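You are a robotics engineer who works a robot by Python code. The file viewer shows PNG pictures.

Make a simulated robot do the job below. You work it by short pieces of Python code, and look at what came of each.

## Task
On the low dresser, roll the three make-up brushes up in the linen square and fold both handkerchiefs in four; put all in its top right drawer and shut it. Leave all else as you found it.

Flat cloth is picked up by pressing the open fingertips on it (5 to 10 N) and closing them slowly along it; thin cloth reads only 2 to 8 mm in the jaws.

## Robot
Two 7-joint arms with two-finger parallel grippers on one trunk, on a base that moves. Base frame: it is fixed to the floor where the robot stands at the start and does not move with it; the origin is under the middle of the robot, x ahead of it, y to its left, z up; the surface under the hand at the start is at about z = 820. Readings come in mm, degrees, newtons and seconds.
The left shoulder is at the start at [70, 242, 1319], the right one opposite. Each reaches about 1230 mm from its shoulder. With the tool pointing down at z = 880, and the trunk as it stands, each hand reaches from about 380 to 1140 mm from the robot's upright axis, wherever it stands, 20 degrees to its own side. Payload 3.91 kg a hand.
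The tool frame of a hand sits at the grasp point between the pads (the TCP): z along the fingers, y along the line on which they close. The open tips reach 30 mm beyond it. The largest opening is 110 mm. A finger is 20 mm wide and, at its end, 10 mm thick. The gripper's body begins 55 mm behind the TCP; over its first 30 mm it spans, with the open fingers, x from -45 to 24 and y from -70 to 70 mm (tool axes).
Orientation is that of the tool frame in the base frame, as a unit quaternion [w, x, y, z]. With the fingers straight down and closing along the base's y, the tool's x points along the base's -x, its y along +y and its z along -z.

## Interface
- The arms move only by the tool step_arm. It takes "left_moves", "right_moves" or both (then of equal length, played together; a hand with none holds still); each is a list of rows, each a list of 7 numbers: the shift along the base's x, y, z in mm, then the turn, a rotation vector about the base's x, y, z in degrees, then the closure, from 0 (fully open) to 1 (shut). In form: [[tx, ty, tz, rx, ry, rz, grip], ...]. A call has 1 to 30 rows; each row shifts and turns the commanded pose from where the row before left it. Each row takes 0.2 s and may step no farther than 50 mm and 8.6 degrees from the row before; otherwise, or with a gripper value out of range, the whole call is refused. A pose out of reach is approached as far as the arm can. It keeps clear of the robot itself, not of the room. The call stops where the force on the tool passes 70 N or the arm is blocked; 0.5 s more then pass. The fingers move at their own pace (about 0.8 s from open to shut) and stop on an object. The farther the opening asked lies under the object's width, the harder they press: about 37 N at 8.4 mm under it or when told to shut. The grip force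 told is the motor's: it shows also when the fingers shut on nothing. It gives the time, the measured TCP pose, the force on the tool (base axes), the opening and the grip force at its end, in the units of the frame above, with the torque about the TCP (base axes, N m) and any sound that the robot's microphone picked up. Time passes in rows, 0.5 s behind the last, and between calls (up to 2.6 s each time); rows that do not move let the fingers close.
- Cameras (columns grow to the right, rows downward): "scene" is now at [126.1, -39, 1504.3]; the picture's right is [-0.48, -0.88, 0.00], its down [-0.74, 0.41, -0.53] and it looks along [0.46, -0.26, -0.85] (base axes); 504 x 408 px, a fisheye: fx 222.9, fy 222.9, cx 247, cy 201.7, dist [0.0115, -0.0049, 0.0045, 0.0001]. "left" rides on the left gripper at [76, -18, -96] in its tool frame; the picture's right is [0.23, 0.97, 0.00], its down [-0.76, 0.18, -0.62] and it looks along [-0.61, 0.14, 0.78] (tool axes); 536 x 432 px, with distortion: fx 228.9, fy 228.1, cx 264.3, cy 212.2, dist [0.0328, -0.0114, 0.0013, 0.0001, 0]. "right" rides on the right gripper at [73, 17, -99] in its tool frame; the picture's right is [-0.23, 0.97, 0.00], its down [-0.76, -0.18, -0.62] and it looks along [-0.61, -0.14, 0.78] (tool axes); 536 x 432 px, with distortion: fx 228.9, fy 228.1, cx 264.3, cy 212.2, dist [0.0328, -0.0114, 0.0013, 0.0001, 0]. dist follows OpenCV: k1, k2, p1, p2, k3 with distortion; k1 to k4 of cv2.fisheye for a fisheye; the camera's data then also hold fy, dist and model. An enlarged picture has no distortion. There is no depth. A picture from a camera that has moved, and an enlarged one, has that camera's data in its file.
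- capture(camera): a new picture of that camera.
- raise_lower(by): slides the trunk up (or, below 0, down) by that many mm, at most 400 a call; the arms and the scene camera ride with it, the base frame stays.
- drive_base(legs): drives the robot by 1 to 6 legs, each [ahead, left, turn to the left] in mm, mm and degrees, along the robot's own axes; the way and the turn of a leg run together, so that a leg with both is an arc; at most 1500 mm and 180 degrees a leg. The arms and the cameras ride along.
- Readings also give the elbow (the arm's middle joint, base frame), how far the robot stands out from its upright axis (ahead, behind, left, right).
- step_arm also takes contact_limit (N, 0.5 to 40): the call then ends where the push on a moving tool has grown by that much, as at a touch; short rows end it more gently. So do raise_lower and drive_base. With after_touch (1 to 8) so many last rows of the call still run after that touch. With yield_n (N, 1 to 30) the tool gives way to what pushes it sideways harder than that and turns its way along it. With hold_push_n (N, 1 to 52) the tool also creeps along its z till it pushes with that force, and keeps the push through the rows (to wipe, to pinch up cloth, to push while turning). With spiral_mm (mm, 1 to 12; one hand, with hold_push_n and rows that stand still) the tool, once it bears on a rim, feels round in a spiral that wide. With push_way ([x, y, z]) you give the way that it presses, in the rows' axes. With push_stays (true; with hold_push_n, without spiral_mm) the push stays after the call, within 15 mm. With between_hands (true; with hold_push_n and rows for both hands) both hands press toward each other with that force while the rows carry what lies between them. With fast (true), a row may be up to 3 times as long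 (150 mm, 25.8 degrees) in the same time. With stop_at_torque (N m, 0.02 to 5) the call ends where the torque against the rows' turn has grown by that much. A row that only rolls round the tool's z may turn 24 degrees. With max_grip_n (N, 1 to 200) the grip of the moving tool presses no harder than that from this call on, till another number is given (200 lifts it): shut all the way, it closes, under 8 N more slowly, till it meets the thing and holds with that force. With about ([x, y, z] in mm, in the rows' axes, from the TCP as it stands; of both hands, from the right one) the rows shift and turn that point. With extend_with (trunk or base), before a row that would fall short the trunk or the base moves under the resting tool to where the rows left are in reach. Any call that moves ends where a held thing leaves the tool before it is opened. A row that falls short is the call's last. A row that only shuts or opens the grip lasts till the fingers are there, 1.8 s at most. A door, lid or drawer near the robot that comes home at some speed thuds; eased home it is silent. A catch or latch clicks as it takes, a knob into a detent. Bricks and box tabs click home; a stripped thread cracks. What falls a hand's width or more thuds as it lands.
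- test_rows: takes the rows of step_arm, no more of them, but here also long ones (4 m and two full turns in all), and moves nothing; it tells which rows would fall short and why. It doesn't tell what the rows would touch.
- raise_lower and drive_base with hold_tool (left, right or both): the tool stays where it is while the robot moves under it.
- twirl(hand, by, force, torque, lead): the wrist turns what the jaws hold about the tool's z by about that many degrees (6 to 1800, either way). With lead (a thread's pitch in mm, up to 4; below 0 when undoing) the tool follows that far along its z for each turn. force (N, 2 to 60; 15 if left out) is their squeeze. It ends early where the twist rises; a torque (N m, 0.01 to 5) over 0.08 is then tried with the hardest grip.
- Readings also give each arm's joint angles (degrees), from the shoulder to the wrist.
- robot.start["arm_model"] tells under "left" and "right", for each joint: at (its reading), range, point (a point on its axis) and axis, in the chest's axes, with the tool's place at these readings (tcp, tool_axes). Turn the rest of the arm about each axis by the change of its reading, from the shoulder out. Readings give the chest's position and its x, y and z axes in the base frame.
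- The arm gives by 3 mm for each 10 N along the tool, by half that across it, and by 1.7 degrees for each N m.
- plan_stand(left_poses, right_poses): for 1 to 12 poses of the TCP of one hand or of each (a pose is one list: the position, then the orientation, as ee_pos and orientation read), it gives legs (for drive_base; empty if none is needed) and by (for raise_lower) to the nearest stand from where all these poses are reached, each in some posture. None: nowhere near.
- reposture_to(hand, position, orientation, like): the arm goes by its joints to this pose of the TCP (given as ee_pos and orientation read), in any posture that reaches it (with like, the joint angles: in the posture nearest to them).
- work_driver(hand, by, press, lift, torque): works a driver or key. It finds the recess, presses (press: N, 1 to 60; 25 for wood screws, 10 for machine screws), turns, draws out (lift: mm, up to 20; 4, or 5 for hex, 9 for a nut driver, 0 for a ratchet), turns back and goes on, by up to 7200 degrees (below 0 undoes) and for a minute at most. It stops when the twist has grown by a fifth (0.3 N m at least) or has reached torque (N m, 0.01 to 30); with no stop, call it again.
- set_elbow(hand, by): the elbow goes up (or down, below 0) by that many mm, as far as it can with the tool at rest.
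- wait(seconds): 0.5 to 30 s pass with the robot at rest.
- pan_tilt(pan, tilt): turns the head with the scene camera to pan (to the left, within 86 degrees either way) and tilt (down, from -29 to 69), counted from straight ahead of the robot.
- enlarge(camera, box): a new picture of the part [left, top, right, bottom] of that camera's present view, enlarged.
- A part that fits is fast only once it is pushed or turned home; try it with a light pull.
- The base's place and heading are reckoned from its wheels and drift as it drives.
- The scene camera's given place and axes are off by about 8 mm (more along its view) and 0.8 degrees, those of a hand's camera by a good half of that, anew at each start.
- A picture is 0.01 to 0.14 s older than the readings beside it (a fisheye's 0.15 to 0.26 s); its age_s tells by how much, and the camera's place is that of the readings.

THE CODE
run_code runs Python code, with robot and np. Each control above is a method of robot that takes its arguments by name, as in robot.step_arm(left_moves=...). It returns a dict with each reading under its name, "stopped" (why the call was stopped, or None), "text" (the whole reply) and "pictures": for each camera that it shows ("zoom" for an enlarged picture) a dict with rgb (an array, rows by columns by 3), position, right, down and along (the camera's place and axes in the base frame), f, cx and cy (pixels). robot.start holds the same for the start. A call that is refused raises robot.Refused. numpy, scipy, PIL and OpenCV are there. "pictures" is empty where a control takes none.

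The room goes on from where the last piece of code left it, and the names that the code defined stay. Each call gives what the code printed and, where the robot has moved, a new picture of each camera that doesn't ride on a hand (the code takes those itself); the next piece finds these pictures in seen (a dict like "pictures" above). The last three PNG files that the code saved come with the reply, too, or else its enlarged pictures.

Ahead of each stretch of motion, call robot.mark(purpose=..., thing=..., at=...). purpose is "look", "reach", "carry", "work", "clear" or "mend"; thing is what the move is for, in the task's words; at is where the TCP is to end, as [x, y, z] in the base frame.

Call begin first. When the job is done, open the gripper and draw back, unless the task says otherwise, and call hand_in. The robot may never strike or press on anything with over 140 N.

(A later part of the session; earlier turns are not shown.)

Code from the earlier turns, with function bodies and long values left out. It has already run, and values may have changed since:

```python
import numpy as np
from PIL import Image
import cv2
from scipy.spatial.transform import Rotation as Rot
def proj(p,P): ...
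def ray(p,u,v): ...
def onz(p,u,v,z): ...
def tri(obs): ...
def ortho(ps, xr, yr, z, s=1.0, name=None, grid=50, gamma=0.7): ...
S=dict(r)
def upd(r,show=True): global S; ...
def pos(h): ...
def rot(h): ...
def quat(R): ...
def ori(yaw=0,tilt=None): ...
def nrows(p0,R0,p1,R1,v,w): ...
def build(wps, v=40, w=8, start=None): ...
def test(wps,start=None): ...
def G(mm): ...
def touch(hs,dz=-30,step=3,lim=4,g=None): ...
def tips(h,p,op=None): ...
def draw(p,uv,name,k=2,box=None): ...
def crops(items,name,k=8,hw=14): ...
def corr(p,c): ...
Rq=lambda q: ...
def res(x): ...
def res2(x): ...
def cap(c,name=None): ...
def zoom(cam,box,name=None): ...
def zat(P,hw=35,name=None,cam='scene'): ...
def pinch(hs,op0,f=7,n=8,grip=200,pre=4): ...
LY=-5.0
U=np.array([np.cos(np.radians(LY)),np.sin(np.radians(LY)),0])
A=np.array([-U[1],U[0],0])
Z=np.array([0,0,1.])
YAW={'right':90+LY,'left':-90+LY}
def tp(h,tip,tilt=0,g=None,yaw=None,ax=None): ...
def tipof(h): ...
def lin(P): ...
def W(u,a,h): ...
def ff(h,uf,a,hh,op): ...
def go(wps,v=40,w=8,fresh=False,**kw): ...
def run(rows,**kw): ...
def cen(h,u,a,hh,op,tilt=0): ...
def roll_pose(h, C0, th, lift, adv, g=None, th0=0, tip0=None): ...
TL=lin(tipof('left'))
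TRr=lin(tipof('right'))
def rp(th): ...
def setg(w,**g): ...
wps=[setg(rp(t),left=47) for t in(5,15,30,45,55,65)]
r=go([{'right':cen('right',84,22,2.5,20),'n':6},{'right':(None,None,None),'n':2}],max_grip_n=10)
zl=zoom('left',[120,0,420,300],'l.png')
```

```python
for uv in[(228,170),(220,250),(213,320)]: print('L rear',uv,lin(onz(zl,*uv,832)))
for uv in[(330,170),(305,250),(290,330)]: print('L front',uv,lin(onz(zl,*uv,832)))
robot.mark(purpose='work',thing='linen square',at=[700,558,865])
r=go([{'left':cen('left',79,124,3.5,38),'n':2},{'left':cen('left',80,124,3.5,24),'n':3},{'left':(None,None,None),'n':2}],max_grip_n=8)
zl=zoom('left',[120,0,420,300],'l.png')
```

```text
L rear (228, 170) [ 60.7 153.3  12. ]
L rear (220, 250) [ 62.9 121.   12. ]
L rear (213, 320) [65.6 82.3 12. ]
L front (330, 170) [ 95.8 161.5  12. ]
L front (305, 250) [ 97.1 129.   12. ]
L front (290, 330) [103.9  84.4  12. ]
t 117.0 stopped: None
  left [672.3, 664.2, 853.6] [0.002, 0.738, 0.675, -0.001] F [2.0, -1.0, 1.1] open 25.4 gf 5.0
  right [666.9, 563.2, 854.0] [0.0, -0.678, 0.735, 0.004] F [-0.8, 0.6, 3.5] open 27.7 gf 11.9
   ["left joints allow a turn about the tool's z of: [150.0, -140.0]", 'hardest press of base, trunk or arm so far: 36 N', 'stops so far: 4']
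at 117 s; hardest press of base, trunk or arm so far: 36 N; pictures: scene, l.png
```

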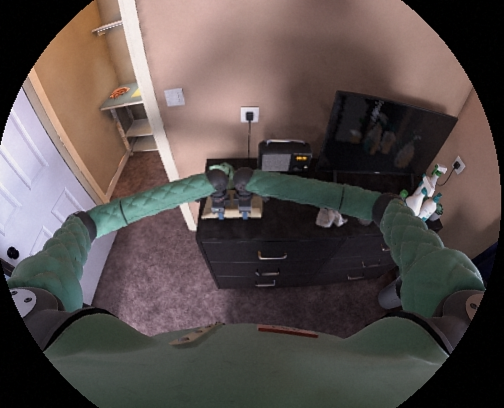

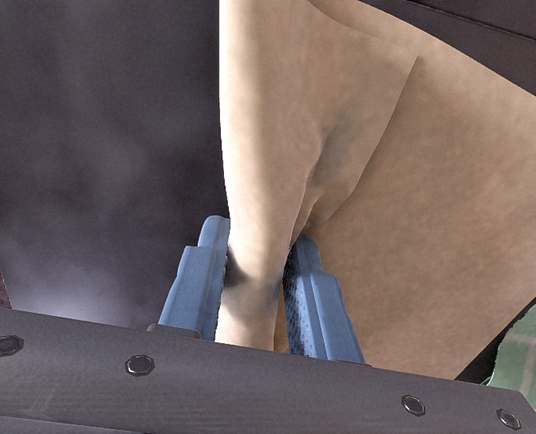

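```python
def about(h,C,th,d=9.0,g=None):
    # hand pose whose tips reach d mm past the roll's centre C=(u,a,h), tilted by th
    t=np.radians(th); tip=W(C[0]-d*np.sin(t),C[1],C[2]-d*np.cos(t)); return tp(h,tip,th,None if g is None else G(g))
def hmin(th,op,d=9.0):
    t=np.radians(abs(th)); return 3+max((op/2+10)*np.sin(t)+d*np.cos(t),70*np.sin(t)-(85-d)*np.cos(t))
UL,UR=80.5,83.5; AL,AR=123.5,22.5
wps=[]
for th in(8,20,32,44,52,60):
    hh=max(13,hmin(th,27)); adv=14*np.radians(th)
    wps.append({'left':about('left',(UL+adv,AL,hh),th),'right':about('right',(UR+adv,AR,hh),th)}); print(th,hh,adv)
r=go(wps,w=5,v=8,fresh=True)
zr=zoom('right',[100,30,400,330],'r.png');zl=zoom('left',[120,0,420,300],'l.png'); e4=zat([675,615,835],32,'z1.png'); print(r['left_joint angles'],r['right_joint angles'])
```

```text
8 15.182980491235671 1.9547687622336491
20 19.49470695522639 4.886921905584122
32 23.085535574888148 7.819075048934597
44 25.798529908834297 10.751228192285069
52 27.05920598768889 12.705996954518719
60 27.851596988934308 14.660765716752367
t 121.1 stopped: None
  left [705.6, 661.3, 858.2] [-0.368, 0.641, 0.583, -0.337] F [0.8, 0.6, -1.4] open 25.0 gf 3.3
  right [700.7, 560.1, 857.6] [-0.339, -0.584, 0.639, 0.368] F [-0.5, -1.1, 2.0] open 27.7 gf 11.7
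   ["left joints allow a turn about the tool's z of: [120.0, -140.0]", "right joints allow a turn about the tool's z of: [140.0, -120.0]", 'hardest press of base, trunk or arm so far: 36 N', 'stops so far: 4']
[57.4, 22.1, -85.6, 62.5, 106.7, -113.5, -44.9] [58.0, 10.2, -86.3, 54.1, 107.5, -112.7, -42.0]
at 121 s; hardest press of base, trunk or arm so far: 36 N; pictures: scene, r.png, l.png, z1.png
```

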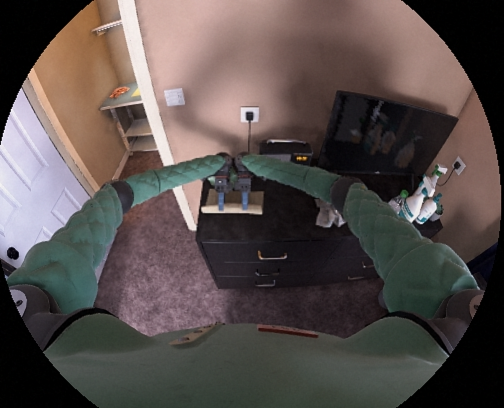

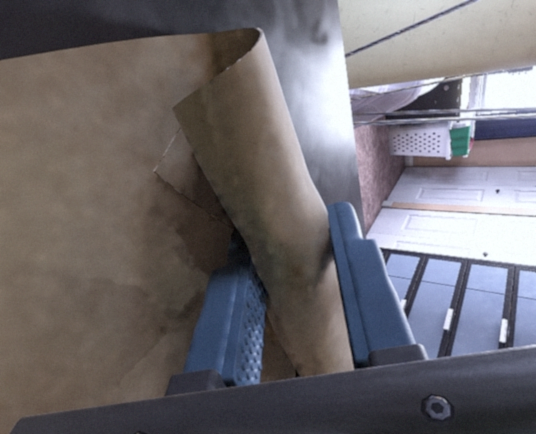

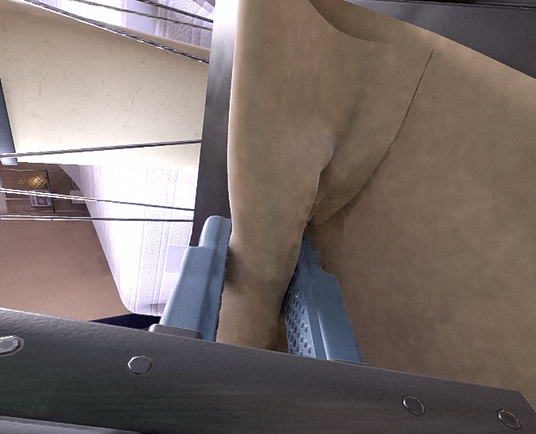

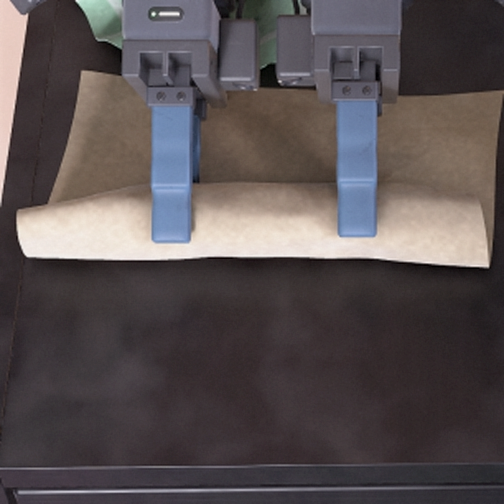

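```python
HC=31.0
C={'left':[UL+14.7,AL,27.85],'right':[UR+14.7,AR,27.85]}
cl=lambda h,du=0,dh=0,da=0:(C[h][0]+du,C[h][1]+da,C[h][2]+dh)
for h in C: C[h][2]=HC; C[h][0]-=4
wps=[{'left':about('left',cl('left'),58),'right':about('right',cl('right'),58)},
     {'left':about('left',cl('left',0,2),55,5,36),'n':2}]
C['left'][1]=120
wps+=[{'left':about('left',cl('left',0,1),t,d,op)} for t,d,op in[(40,3,46),(20,3,50),(0,4,50),(-20,7,48),(-35,11,44)]]
test([wps[-1]])
r=go(wps,w=8,v=12)
zr=zoom('right',[100,30,400,330],'r.png');zl=zoom('left',[120,0,420,300],'l.png'); e4=zat([675,615,835],32,'z1.png'); print(r['left_joint angles'],r['right_joint angles'])
```

```text
every row is in reach
t 124.9 stopped: None
  left [671.6, 660.7, 868.6] [0.221, 0.701, 0.648, 0.202] F [-0.3, 0.5, -0.3] open 44.9 gf 0.0
  right [695.7, 560.3, 860.9] [-0.327, -0.589, 0.649, 0.353] F [0.2, -0.6, -0.1] open 26.9 gf 9.9
   ["left joints allow a turn about the tool's z of: [210.0, -250.0]", "right joints allow a turn about the tool's z of: [220.0, -130.0]", 'hardest press of base, trunk or arm so far: 36 N', 'stops so far: 4']
[58.6, 40.6, -99.5, 112.2, 17.9, -70.5, 2.1] [59.7, 11.6, -89.4, 57.2, 109.2, -109.2, -41.0]
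at 125 s; hardest press of base, trunk or arm so far: 36 N; pictures: scene, r.png, l.png, z1.png
```

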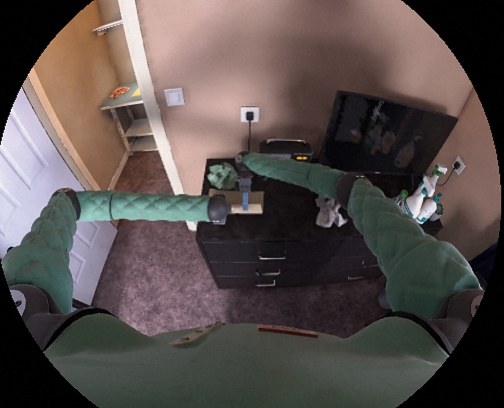

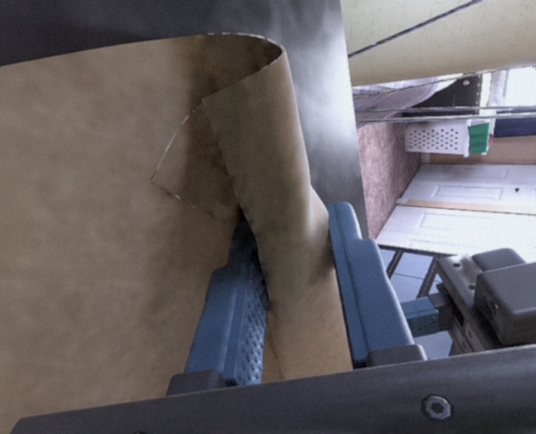

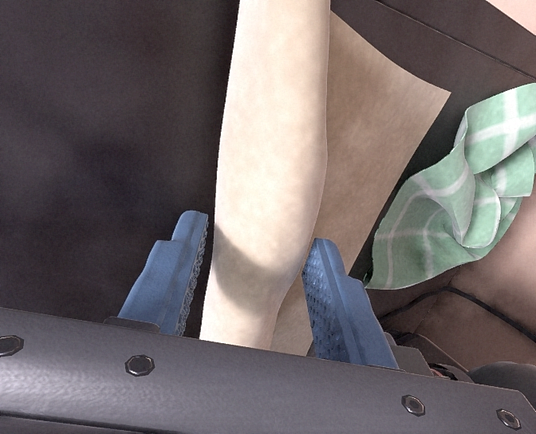

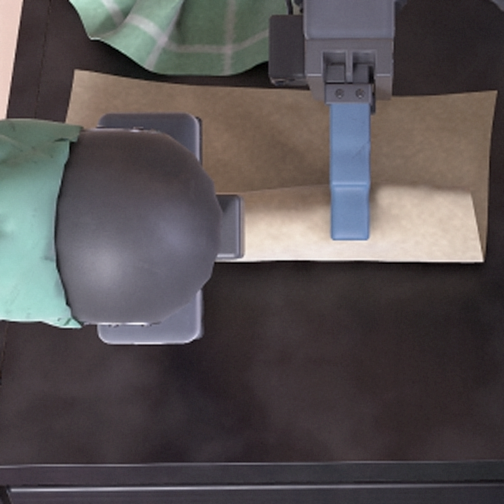

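```python
def grab(h,op=20,f=9):
    return go([{h:(None,None,G(op)),'n':3},{h:(None,None,None),'n':2}],max_grip_n=f)
r=grab('left',20,9)
zl=zoom('left',[120,0,420,300],'l.png');zr=zoom('right',[100,30,400,330],'r.png')
```

```text
t 127.4 stopped: None
  left [671.6, 660.6, 867.7] [0.219, 0.7, 0.649, 0.202] F [0.5, 0.7, -0.4] open 21.8 gf 5.5
  right [695.7, 560.2, 860.6] [-0.326, -0.589, 0.649, 0.353] F [-0.4, -1.0, 0.0] open 26.9 gf 9.0
   ["left joints allow a turn about the tool's z of: [210.0, -250.0]", 'hardest press of base, trunk or arm so far: 36 N', 'stops so far: 4']
at 128 s; hardest press of base, trunk or arm so far: 36 N; pictures: scene, l.png, r.png
```

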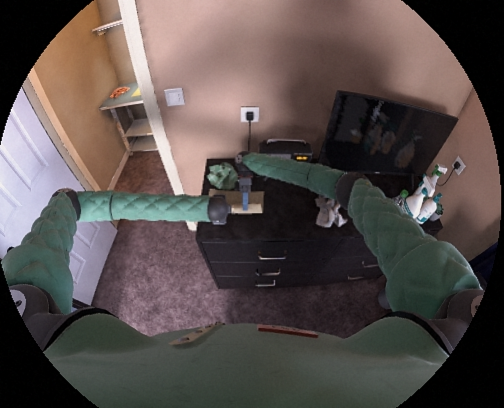

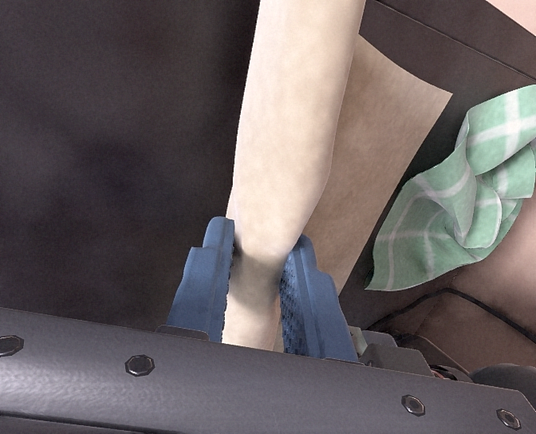

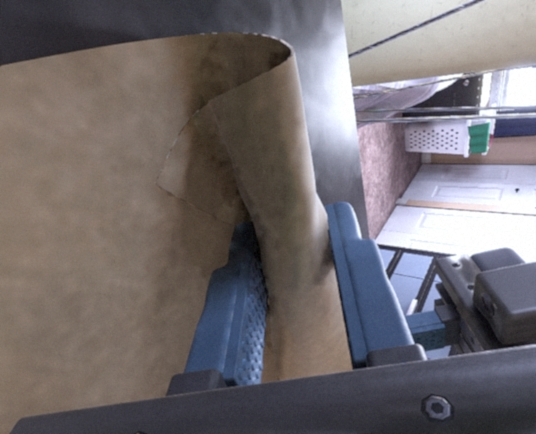

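```python
def stroke(hold,free,th0=-35,th1=55,adv=8,d=11,fa=None,fop=(36,48,44),fth=58,f1=-35,look=True):
    if fa is not None: C[free][1]=fa
    wps=[{free:about(free,cl(free,0,2),fth-3,5,fop[0]),hold:about(hold,cl(hold),th0,d),'n':3},
         {free:about(free,cl(free,0,1),fth-16,3,fop[1]),hold:about(hold,cl(hold),th0+2,d)}]
    n=5
    for i in range(1,n+1):
        s=i/n; tf=(fth-16)+(f1-(fth-16))*s; thh=th0+2+(th1-th0-2)*s
        df=3 if i<=3 else (6 if i==4 else d); op=fop[1]+4 if i<=3 else (fop[1] if i==4 else fop[2])
        wps.append({free:about(free,cl(free,adv*s,1),tf,df,op),hold:about(hold,cl(hold,adv*s),thh,d)})
    for h in C: C[h][0]+=adv
    r=go(wps,w=6,v=12)
    if look: views()
    return r
def views():
    global zr,zl,e4
    zr=zoom('right',[100,10,420,330],'r.png');zl=zoom('left',[110,0,430,320],'l.png'); e4=zat([675,615,835],32,'z1.png')
r=stroke('left','right',fa=19)
```

```text
t 128.5 stopped: stopped in row 4 (left hand): the held thing left the tool; the commanded pose is now the measured one
  left [671.5, 660.8, 867.3] [0.22, 0.701, 0.648, 0.203] F [0.0, 0.1, -0.3] open 20.3 gf 0.3
  right [698.5, 556.3, 866.5] [-0.305, -0.601, 0.662, 0.328] F [0.0, -0.7, 0.9] open 40.2 gf 0.0
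   ["left joints allow a turn about the tool's z of: [210.0, -250.0]", "right joints allow a turn about the tool's z of: [220.0, -130.0]", 'hardest press of base, trunk or arm so far: 36 N', 'stops so far: 4', 'stopped in row 4 (left hand): the held thing left the tool; the commanded pose is now the measured one']
at 128 s; hardest press of base, trunk or arm so far: 36 N; pictures: scene, r.png, l.png, z1.png
```

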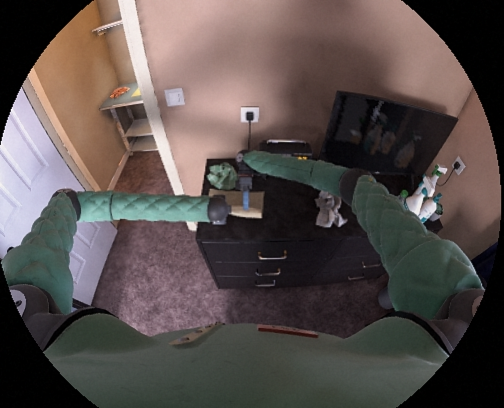

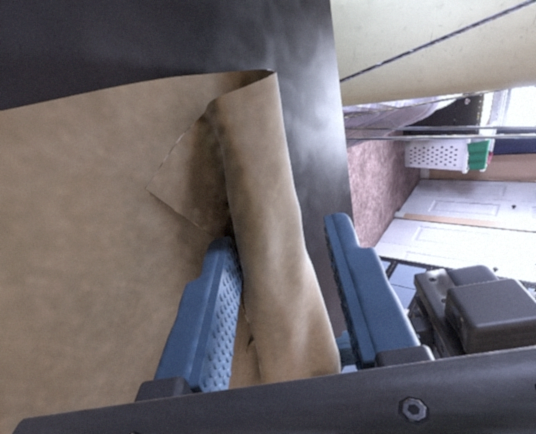

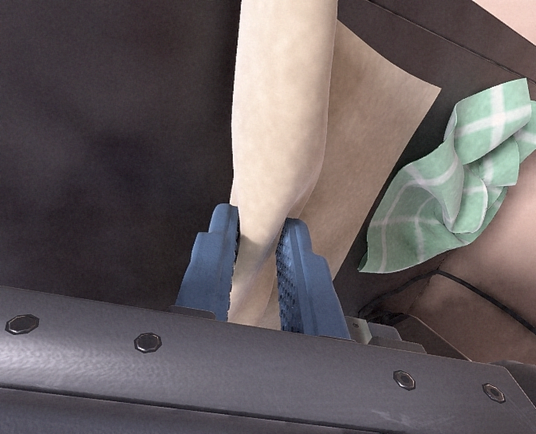

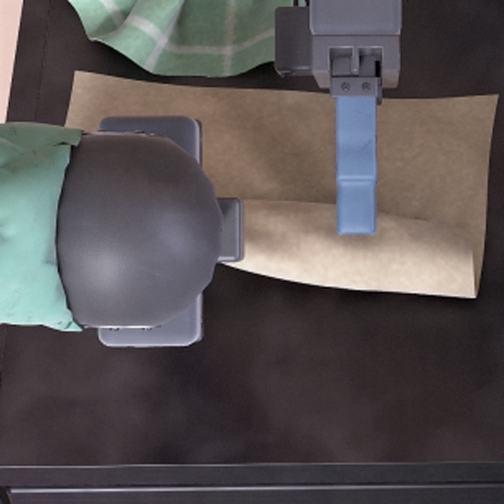

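```python
robot.mark(purpose='mend',thing='linen square',at=[668,580,885])
r=go([{'left':about('left',(88,120,27),-33,8,24),'right':about('right',(95,22,40),40,0,52)},
      {'left':about('left',(84,122,27),-35,2,40),'right':about('right',(88,30,40),20,0,64),'n':3},
      {'left':about('left',(66,128,42),-45,0,46),'right':about('right',(80,40,38),0,0,70)}],w=7,v=12,fresh=True)
views(); a=ortho([e4],(560,830),(460,790),835,s=2.5,name='z1.png',grid=20)
```

```text
t 130.7 stopped: None
  left [638.2, 672.0, 882.8] [0.283, 0.681, 0.625, 0.257] F [0.0, 0.4, -0.5] open 47.2 gf 0.2
  right [664.4, 580.8, 887.5] [-0.002, -0.676, 0.737, -0.001] F [-0.2, -0.8, 0.1] open 71.0 gf 0.0
   ["left joints allow a turn about the tool's z of: [220.0, -250.0]", "right joints allow a turn about the tool's z of: [230.0, -160.0]", 'hardest press of base, trunk or arm so far: 36 N', 'stops so far: 4']
at 131 s; hardest press of base, trunk or arm so far: 36 N; pictures: scene, r.png, l.png, z1.png
```

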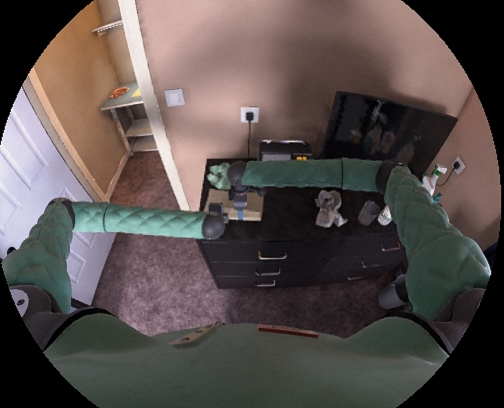

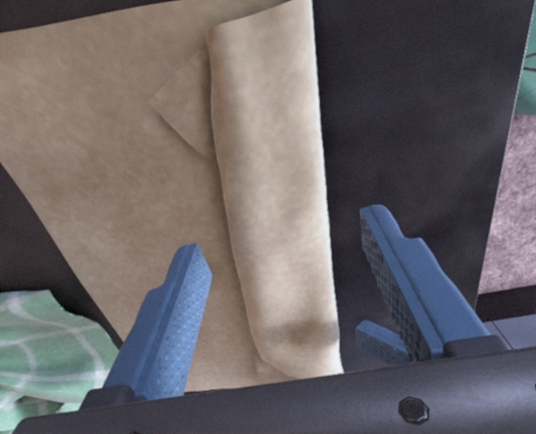

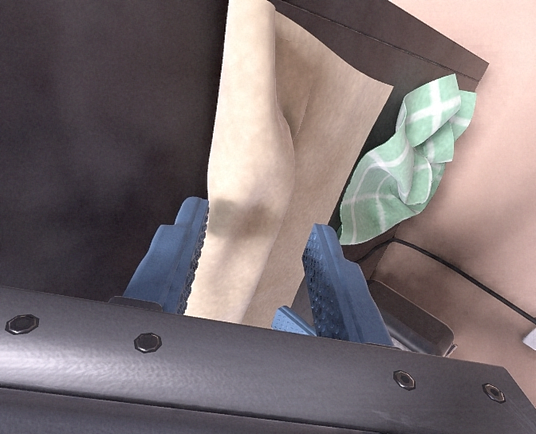

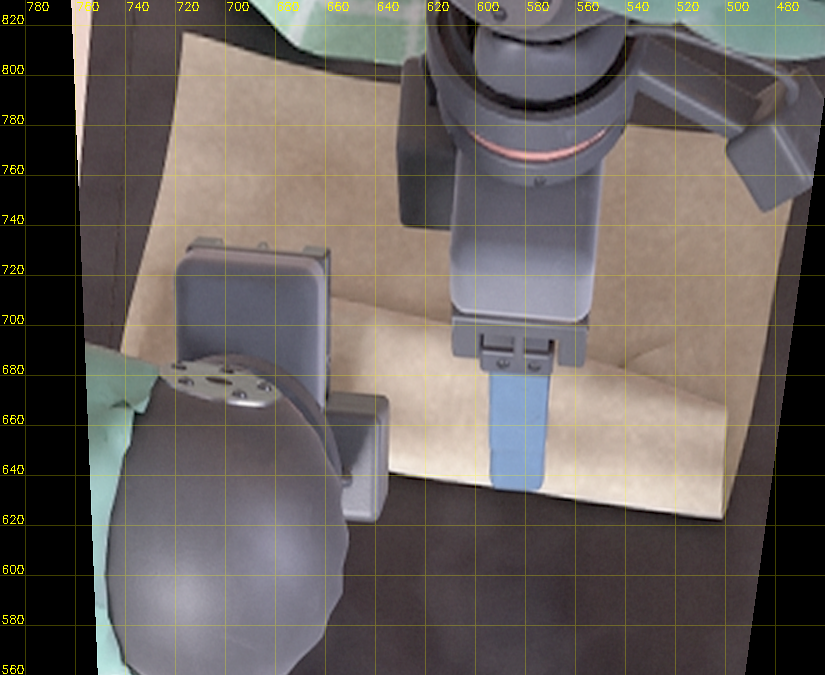

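```python
def setframe(ly):
    global LY,U,A,YAW
    LY=ly; U=np.array([np.cos(np.radians(LY)),np.sin(np.radians(LY)),0]); A=np.array([-U[1],U[0],0]); YAW={'right':90+LY,'left':-90+LY}
setframe(-10.0)
for uv in[(312,5),(322,150),(330,250),(340,360)]: print('rear',uv,lin(onz(zr,*uv,830)))
for uv in[(207,33),(215,150),(232,270),(255,345)]: print('front',uv,lin(onz(zr,*uv,831)))
print(lin(onz(zr,149,102,822)),lin(tipof('right')),lin(tipof('left')))
print(lin([817,717,835]),lin([775,470,835]),lin([623,501,835]))
Image.fromarray(zoom('right',[170,120,350,300])['rgb']).save('r.png')
```

```text
rear (312, 5) [ 53.2 -33.5  10. ]
rear (322, 150) [52.3 17.5 10. ]
rear (330, 250) [50.6 73.2 10. ]
rear (340, 360) [ 46.6 175.8  10. ]
front (207, 33) [ 92.4 -31.3  11. ]
front (215, 150) [100.4  10.1  11. ]
front (232, 270) [108.3  78.2  11. ]
front (255, 345) [107.3 147.4  11. ]
[125.8 -11.7   2. ] [75.9 46.6 37.5] [ 55.4 133.7  41.6]
[202.6 207.3  15. ] [204.1 -43.2  15. ] [ 49.  -39.1  15. ]
at 131 s; hardest press of base, trunk or arm so far: 36 N; pictures: r.png
```

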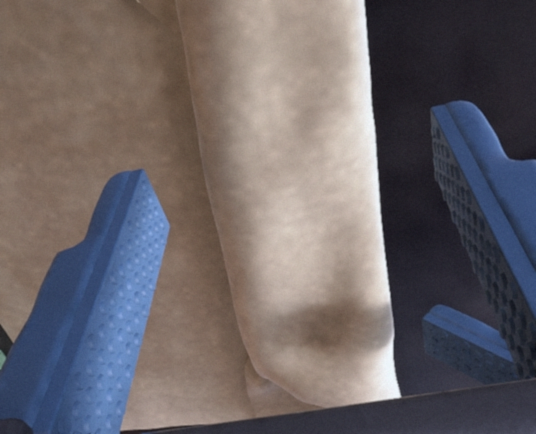

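```python
robot.mark(purpose='work',thing='linen square',at=[672,572,853])
r=go([{'right':cen('right',78,38,16,68),'left':about('left',(60,135,42),-50,0,46),'v':10},{'right':cen('right',78,38,2.8,68),'v':6}],show=False)
r=go([{'right':cen('right',77,38,2.8,52),'n':2},{'right':cen('right',82,38,2.8,40),'n':2},{'right':cen('right',86,38,2.8,28),'n':2},{'right':cen('right',86,38,2.8,20),'n':2},{'right':(None,None,None),'n':1}],max_grip_n=12)
views(); print(lin(tipof('right')))
```

```text
t 136.2 stopped: None
  left [641.9, 675.1, 881.5] [0.323, 0.695, 0.583, 0.27] F [-0.2, 0.2, -0.1] open 47.2 gf 0.0
  right [672.6, 570.3, 853.3] [0.0, -0.643, 0.766, 0.0] F [0.0, -0.1, 0.6] open 26.9 gf 10.9
   ["right joints allow a turn about the tool's z of: [230.0, -170.0]", 'hardest press of base, trunk or arm so far: 36 N', 'stops so far: 4']
[85.8 37.8  3.3]
at 137 s; hardest press of base, trunk or arm so far: 36 N; pictures: scene, r.png, l.png, z1.png
```

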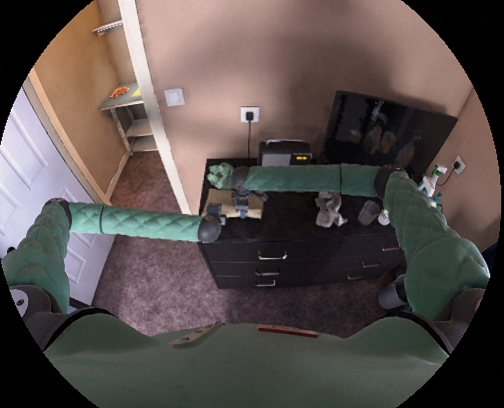

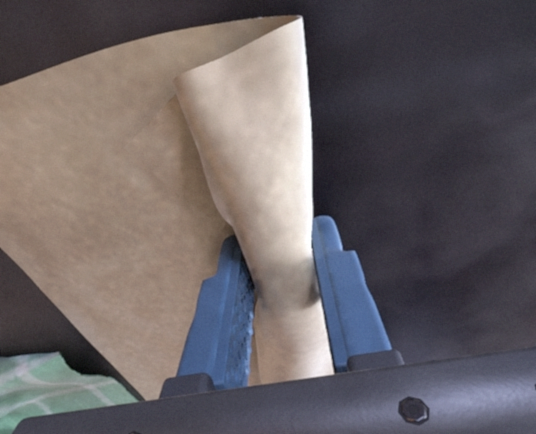

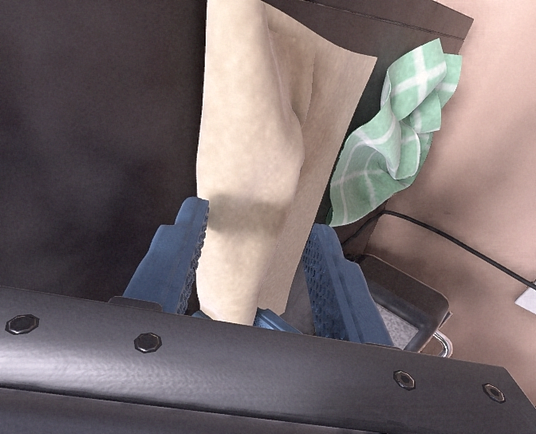

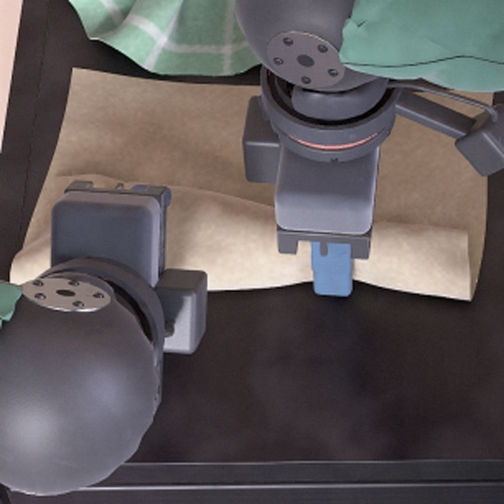

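```python
HC=37.0
wps=[]
for th in(8,20,32,44,52,58):
    s=th/58; hh=max(13+(HC-13)*s,hmin(th,27)); wps.append({'right':about('right',(86+6*s,38,hh),th),'left':about('left',(60-14*s,135-10*s,42+22*s),-50-8*s,0,52)})
C={'right':[92,38,HC],'left':[92,94,HC]}
test([wps[-1],{'left':about('left',cl('left'),-58,9,48)}])
r=go(wps,w=5,v=8,fresh=True); views()
print(proj(zl,np.array([W(92,a,HC) for a in(40,94,140,200)])))
```

```text
every row is in reach
t 142.8 stopped: None
  left [623.7, 667.4, 900.2] [0.372, 0.67, 0.563, 0.31] F [-0.3, 0.5, -0.6] open 52.3 gf 0.0
  right [696.1, 566.2, 867.7] [-0.309, -0.563, 0.67, 0.372] F [0.4, -0.3, 0.1] open 26.5 gf 11.1
   ["left joints allow a turn about the tool's z of: [220.0, -250.0]", "right joints allow a turn about the tool's z of: [220.0, -130.0]", 'hardest press of base, trunk or arm so far: 36 N', 'stops so far: 4']
[[233.8 291.6]
 [248.8 229.8]
 [265.8 159.3]
 [298.1  25.4]]
at 143 s; hardest press of base, trunk or arm so far: 36 N; pictures: scene, r.png, l.png, z1.png
```

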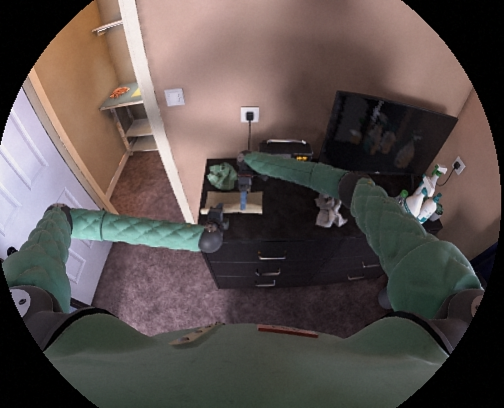

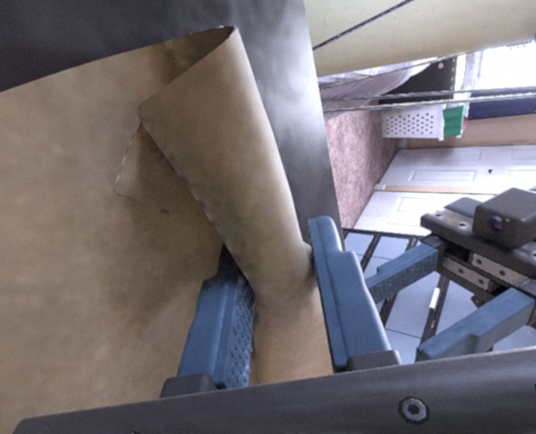

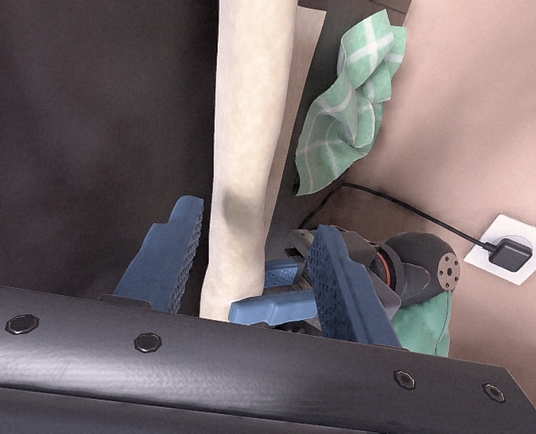

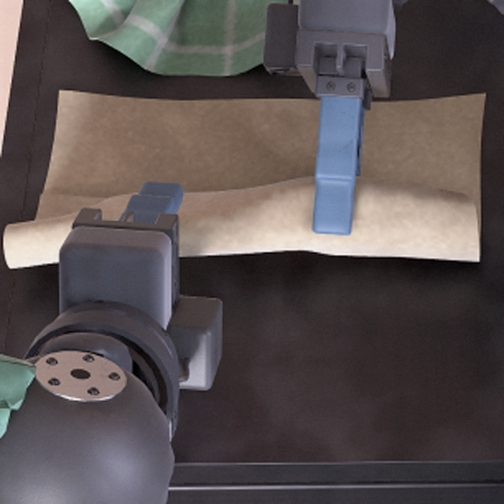

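```python
def center_at(a,obs):
    # obs: (picture,(u,v) on the roll's middle line near axial place a) -> ray crossing in the u-h plane
    M=[];b=[]
    for p,uv in obs:
        o=lin(p['position']); d=ray(p,*uv); d=np.array([d@U,d@A,d[2]]); n=np.array([d[2],-d[0]]); n/=np.linalg.norm(n); M.append(n); b.append(n@o[[0,2]])
    return np.linalg.lstsq(np.array(M),np.array(b),rcond=None)[0]
print(lin(onz(e4,245,222,857)),lin(onz(e4,335,215,857)),lin(onz(e4,20,245,857)),lin(onz(e4,470,226,857)))
print('tail',lin(onz(e4,59,91,821)),lin(onz(e4,485,94,821)))
print(center_at(94,[(zl,(238,230)),(zr,(293,340))]),center_at(94,[(e4,(245,222)),(zr,(293,340))]))
C['left']=[88,92,34]
r=go([{'left':about('left',(70,104,46),-58,0,52),'v':12},{'left':about('left',cl('left'),-56,9,46),'v':8}],show=False)
r=grab('left',18,10); views()
```

```text
[84.6 87.9 37. ] [93.6 39.4 37. ] [ 58.8 207.   37. ] [ 92.8 -34.6  37. ]
tail [196.5 217.8   1. ] [216.9 -39.5   1. ]
[92.2 29. ] [91.  27.9]
t 150.8 stopped: None
  left [666.7, 625.9, 867.0] [0.36, 0.676, 0.568, 0.303] F [-1.1, 0.6, 1.2] open 19.1 gf 4.1
  right [696.5, 566.9, 867.8] [-0.313, -0.562, 0.671, 0.37] F [1.1, -1.3, -1.5] open 26.1 gf 10.9
   ["left joints allow a turn about the tool's z of: [220.0, -250.0]", 'hardest press of base, trunk or arm so far: 36 N', 'stops so far: 4']
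at 151 s; hardest press of base, trunk or arm so far: 36 N; pictures: scene, r.png, l.png, z1.png
```

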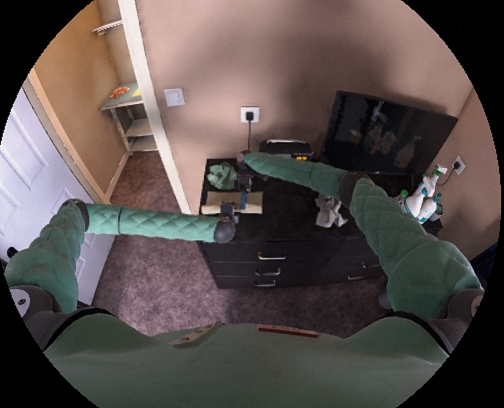

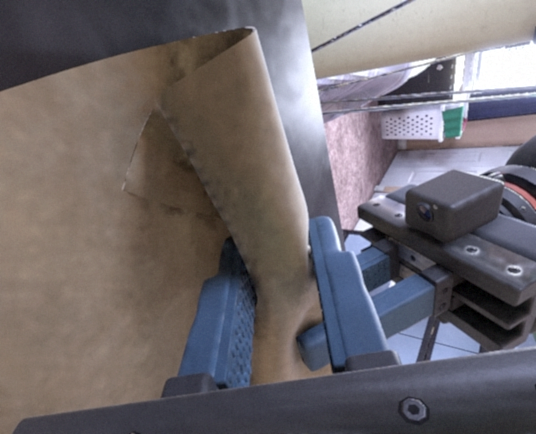

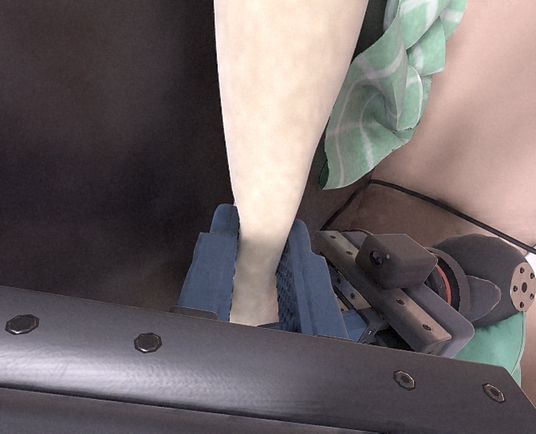

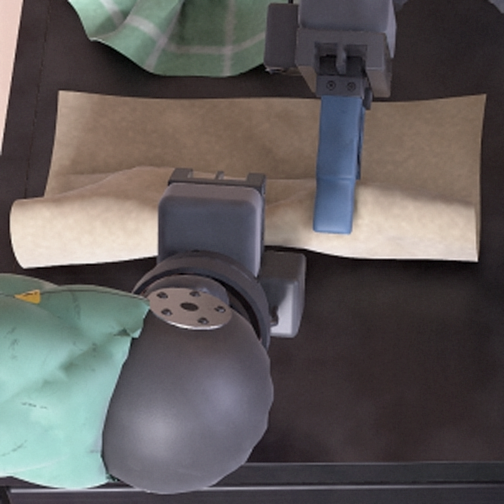

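```python
C['right'][2]=42; C['left']=[88,90,39]
r=go([{'left':about('left',cl('left'),-56,9,30),'right':about('right',cl('right'),58),'n':2},{'left':about('left',cl('left'),-56,23,30),'v':7}],show=False)
r=go([{'left':(None,None,G(6)),'n':3},{'left':(None,None,None),'n':2}],max_grip_n=12); views()
```

```text
t 157.0 stopped: None
  left [677.9, 621.7, 863.9] [0.361, 0.674, 0.568, 0.303] F [-0.7, 1.6, 1.4] open 23.4 gf 9.8
  right [696.0, 566.8, 872.4] [-0.313, -0.563, 0.668, 0.372] F [1.1, -2.3, -1.0] open 26.1 gf 11.9
   ["left joints allow a turn about the tool's z of: [220.0, -250.0]", 'hardest press of base, trunk or arm so far: 36 N', 'stops so far: 4']
at 158 s; hardest press of base, trunk or arm so far: 36 N; pictures: scene, r.png, l.png, z1.png
```

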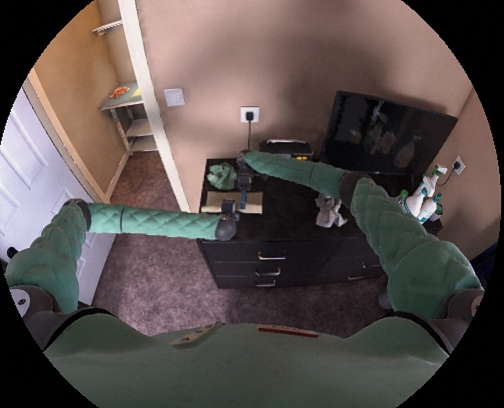

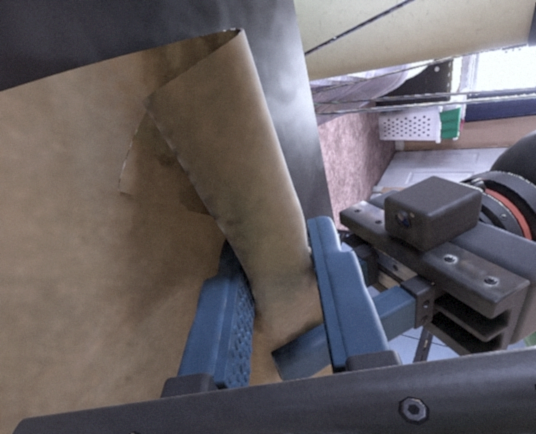

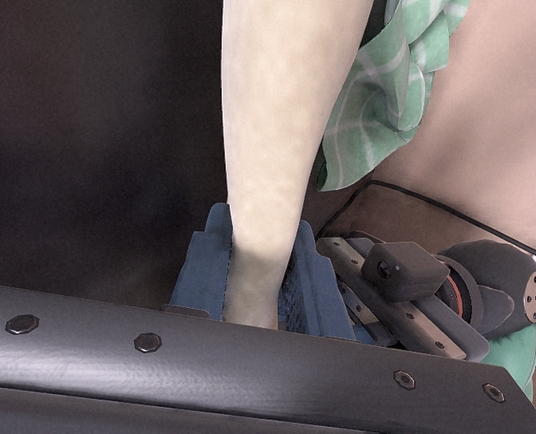

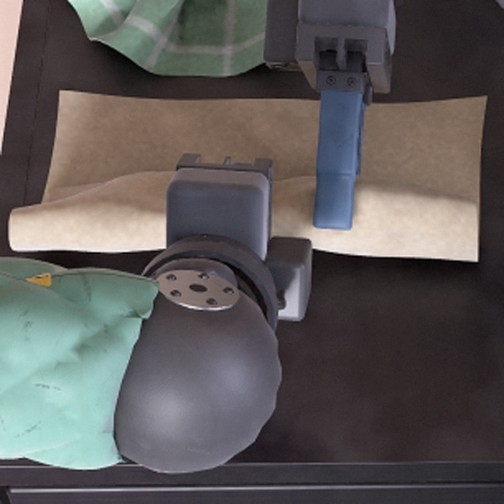

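```python
C['left']=[92.1,90,36.2]; DL=18
r=go([{'right':about('right',cl('right',0,1),58,6,40),'n':2},{'right':about('right',cl('right',0,0,-8),54,-12,48),'v':9},{'right':about('right',(94,-12,38),44,-26,56),'v':14}])
if not r['stopped']:
    wps=[]
    for s in np.linspace(0,1,7)[1:]:
        wps.append({'left':about('left',cl('left',8*s),-56+112*s,DL),'right':about('right',(94,-14 if s<0.8 else -14+30*(s-0.67)*3,38),44-100*s,-28,56)})
    r=go(wps,w=6,v=25)
    if not r['stopped']: C['left'][0]+=8
views()
```

```text
t 162.5 stopped: None
  left [678.3, 621.7, 863.2] [0.359, 0.675, 0.569, 0.301] F [0.0, 0.3, -0.4] open 14.8 gf 10.5
  right [710.0, 513.7, 898.7] [-0.242, -0.596, 0.71, 0.286] F [-0.1, -0.9, 0.7] open 56.6 gf 0.1
   ["right joints allow a turn about the tool's z of: [230.0, -130.0]", 'hardest press of base, trunk or arm so far: 36 N', 'stops so far: 4']
t 168.4 stopped: None
  left [705.8, 616.5, 863.2] [-0.359, 0.677, 0.567, -0.302] F [0.1, 0.1, -0.1] open 14.8 gf 10.8
  right [629.6, 556.1, 889.6] [0.301, -0.569, 0.677, -0.357] F [-0.2, -0.2, -0.9] open 56.6 gf 0.1
   ["left joints allow a turn about the tool's z of: [120.0, -230.0]", "right joints allow a turn about the tool's z of: [230.0, -230.0]", 'hardest press of base, trunk or arm so far: 36 N', 'stops so far: 4']
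at 168 s; hardest press of base, trunk or arm so far: 36 N; pictures: scene, r.png, l.png, z1.png
```

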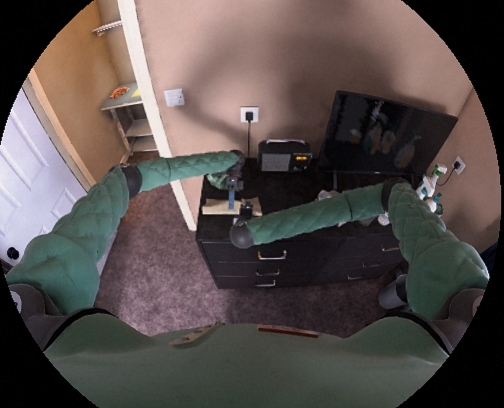

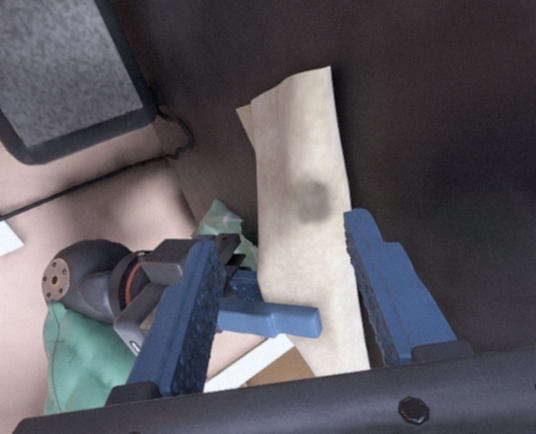

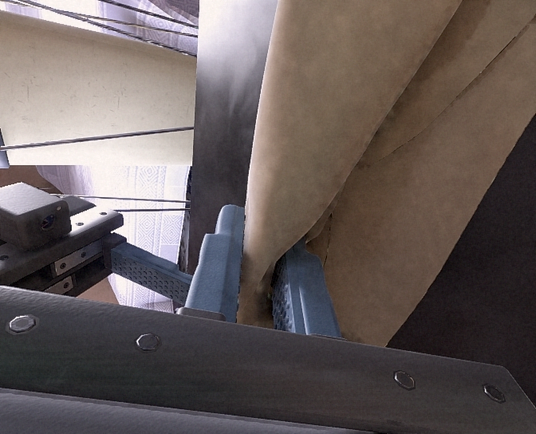

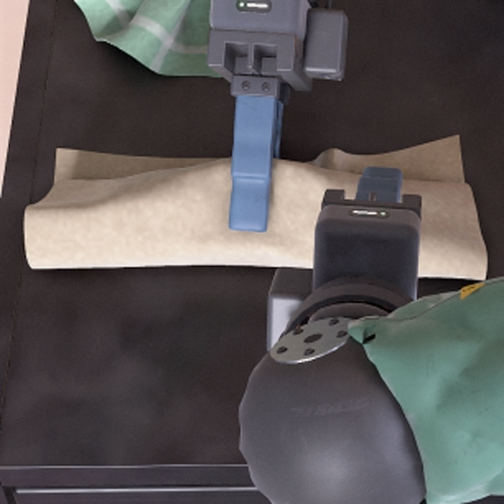

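```python
def section(obs,name='a.png',extra=[]):
    k=5; im=np.full((500,900,3),255,np.uint8); f=lambda u,h:(int((u-20)*k),int(490-h*k))
    for u in range(20,200,10): cv2.line(im,f(u,0),f(u,100),(225,225,225),1); cv2.putText(im,str(u),(f(u,0)[0],499),0,0.35,(0,0,0),1)
    for hh in range(0,100,10): cv2.line(im,f(20,hh),f(200,hh),(225,225,225),1); cv2.putText(im,str(hh),(0,f(0,hh)[1]),0,0.35,(0,0,0),1)
    for p,uv,c in obs:
        o=lin(p['position']); d=ray(p,*uv); d=np.array([d@U,d@A,d[2]]); P1=o+d*(o[2]-100)/-d[2]; P2=o+d*o[2]/-d[2]
        cv2.line(im,f(P1[0],P1[2]),f(P2[0],P2[2]),c,1); print(uv,'a at h=30:',(o+d*(o[2]-30)/-d[2]).round())
    for h in('left','right'):
        o=S[h+'_opening']/2
        for s in(-1,1):
            q=[lin(pos(h)+rot(h).apply([0,s*y,z])) for y,z in[(o,-55),(o,30),(o+10,30),(o+10,-55)]]
            cv2.polylines(im,[np.array([f(x[0],x[2]) for x in q])],True,(0,0,255) if h=='left' else (0,160,0),1)
    Image.fromarray(im).save(name)
section([(zr,(350,230),(255,0,0)),(zr,(257,230),(255,0,0)),(zr,(362,330),(255,120,0)),(zr,(260,290),(255,120,0)),(e4,(300,163),(0,0,0)),(e4,(300,268),(0,0,0)),(zl,(246,200),(200,0,200)),(zl,(335,200),(200,0,200))])
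print('tail',lin(onz(e4,56,149,821)),lin(onz(e4,459,135,821)),lin(onz(e4,340,150,821)))
print('ends',lin(onz(e4,25,235,850)),lin(onz(e4,482,235,850)))
```

```text
(350, 230) a at h=30: [49. 14. 30.]
(257, 230) a at h=30: [142.  48.  30.]
(362, 330) a at h=30: [47. 76. 30.]
(260, 290) a at h=30: [177. 127.  30.]
(300, 163) a at h=30: [133.  66.  30.]
(300, 268) a at h=30: [62. 58. 30.]
(246, 200) a at h=30: [77. 99. 30.]
(335, 200) a at h=30: [123. 122.  30.]
tail [152.9 214.2   1. ] [184.  -22.2   1. ] [166.7  47.1   1. ]
ends [ 70.8 210.7  30. ] [ 92.5 -38.8  30. ]
at 168 s; hardest press of base, trunk or arm so far: 36 N; pictures: a.png
```

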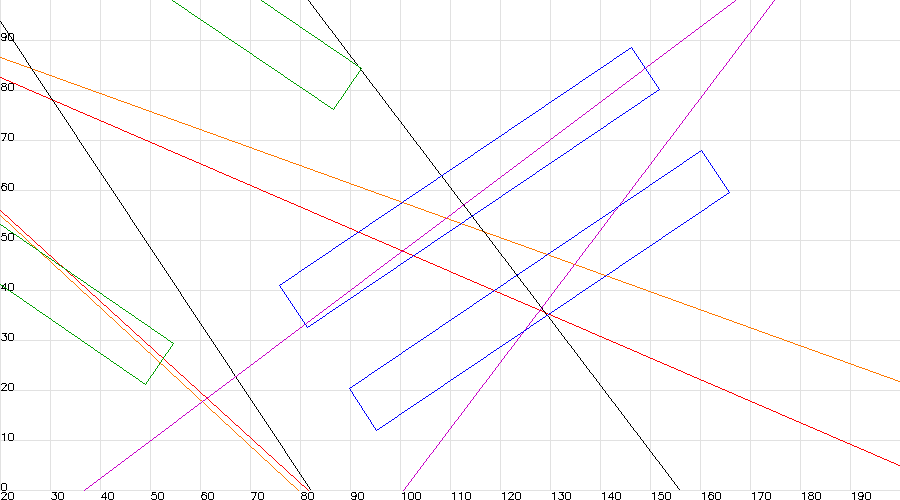

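```python
C['left'][2]+=11; C['left'][0]-=4
C['right']=[92,38,44]
r=go([{'left':about('left',cl('left'),56,DL),'right':about('right',cl('right',0,0,-6),-42,-24,68),'v':10},{'right':about('right',cl('right'),-38,12,68),'v':9}],show=False)
r=go([{'right':(None,None,G(10)),'n':5},{'right':(None,None,None),'n':1}],max_grip_n=12); views()
```

```text
t 175.3 stopped: None
  left [703.7, 617.7, 875.0] [-0.359, 0.677, 0.567, -0.301] F [4.4, 2.1, 1.3] open 14.4 gf 9.9
  right [666.1, 572.1, 876.5] [0.204, -0.611, 0.723, -0.249] F [-4.4, -2.5, -0.8] open 21.4 gf 9.5
   ["right joints allow a turn about the tool's z of: [230.0, -220.0]", 'hardest press of base, trunk or arm so far: 36 N', 'stops so far: 4']
at 176 s; hardest press of base, trunk or arm so far: 36 N; pictures: scene, r.png, l.png, z1.png
```

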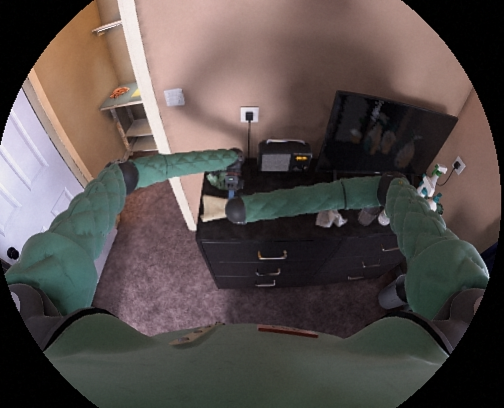

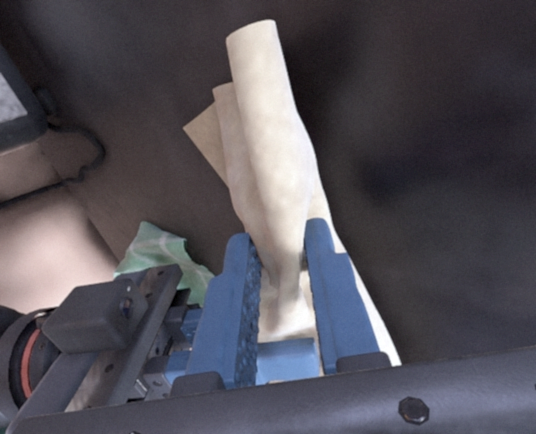

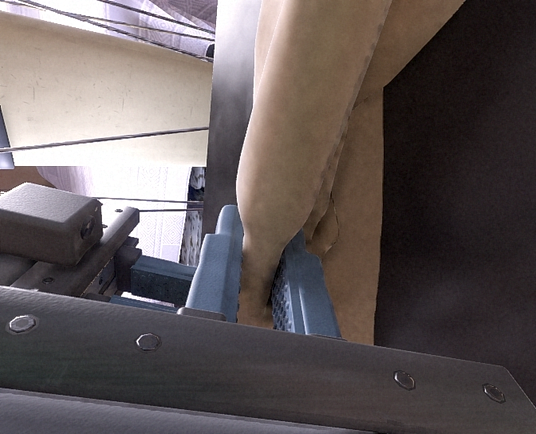

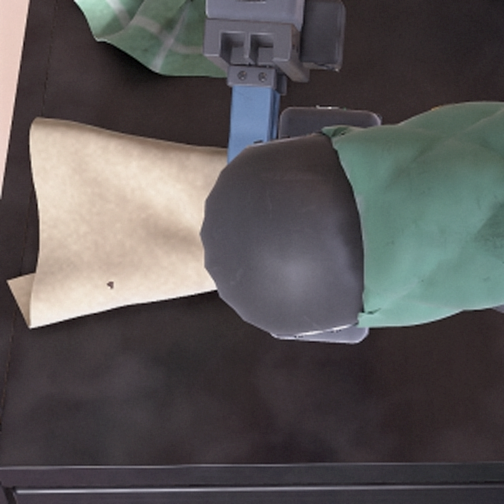

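```python
cap('left','l.png'); cap('right','r.png'); e6=zat([675,720,845],18,'z1.png')
for uv in[(33,118),(30,327),(8,280),(111,285),(225,148),(215,292)]: print(uv,[lin(onz(e4,*uv,z)) for z in(821,850,880)])
for uv in[(383,88),(373,345),(465,0)]: print('L',uv,lin(onz(zl,*uv,821)))
for uv in[(183,126),(213,88),(228,35),(275,20)]: print('R',uv,lin(onz(zr,*uv,821)),lin(onz(zr,*uv,860)))
```

```text
(33, 118) [array([175. , 232.8,   1. ]), array([152.4, 223.4,  30. ]), array([129. , 213.8,  60. ])]
(30, 327) [array([ 30.3, 204.3,   1. ]), array([ 12.9, 196. ,  30. ]), array([ -5. , 187.4,  60. ])]
(8, 280) [array([ 59.5, 222.9,   1. ]), array([ 41.1, 213.9,  30. ]), array([ 22. , 204.6,  60. ])]
(111, 285) [array([ 61.2, 165. ,   1. ]), array([ 42.7, 158.2,  30. ]), array([ 23.6, 151. ,  60. ])]
(225, 148) [array([162.4, 115.2,   1. ]), array([140.3, 110.1,  30. ]), array([117.3, 104.8,  60. ])]
(215, 292) [array([ 61.6, 106.7,   1. ]), array([ 43.1, 102. ,  30. ]), array([24., 97., 60.])]
L (383, 88) [ 92.4 153.5   1. ]
L (373, 345) [144.2  56.5   1. ]
L (465, 0) [108.8 180.7   1. ]
R (183, 126) [179.4  -4.7   1. ] [124.2 -15.2  40. ]
R (213, 88) [145.1 -20.7   1. ] [101.3 -25.9  40. ]
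R (228, 35) [126.7 -38.3   1. ] [ 89.  -37.6  40. ]
R (275, 20) [101.8 -38.4   1. ] [ 72.4 -37.7  40. ]
at 176 s; hardest press of base, trunk or arm so far: 36 N; pictures: l.png, r.png, z1.png
```

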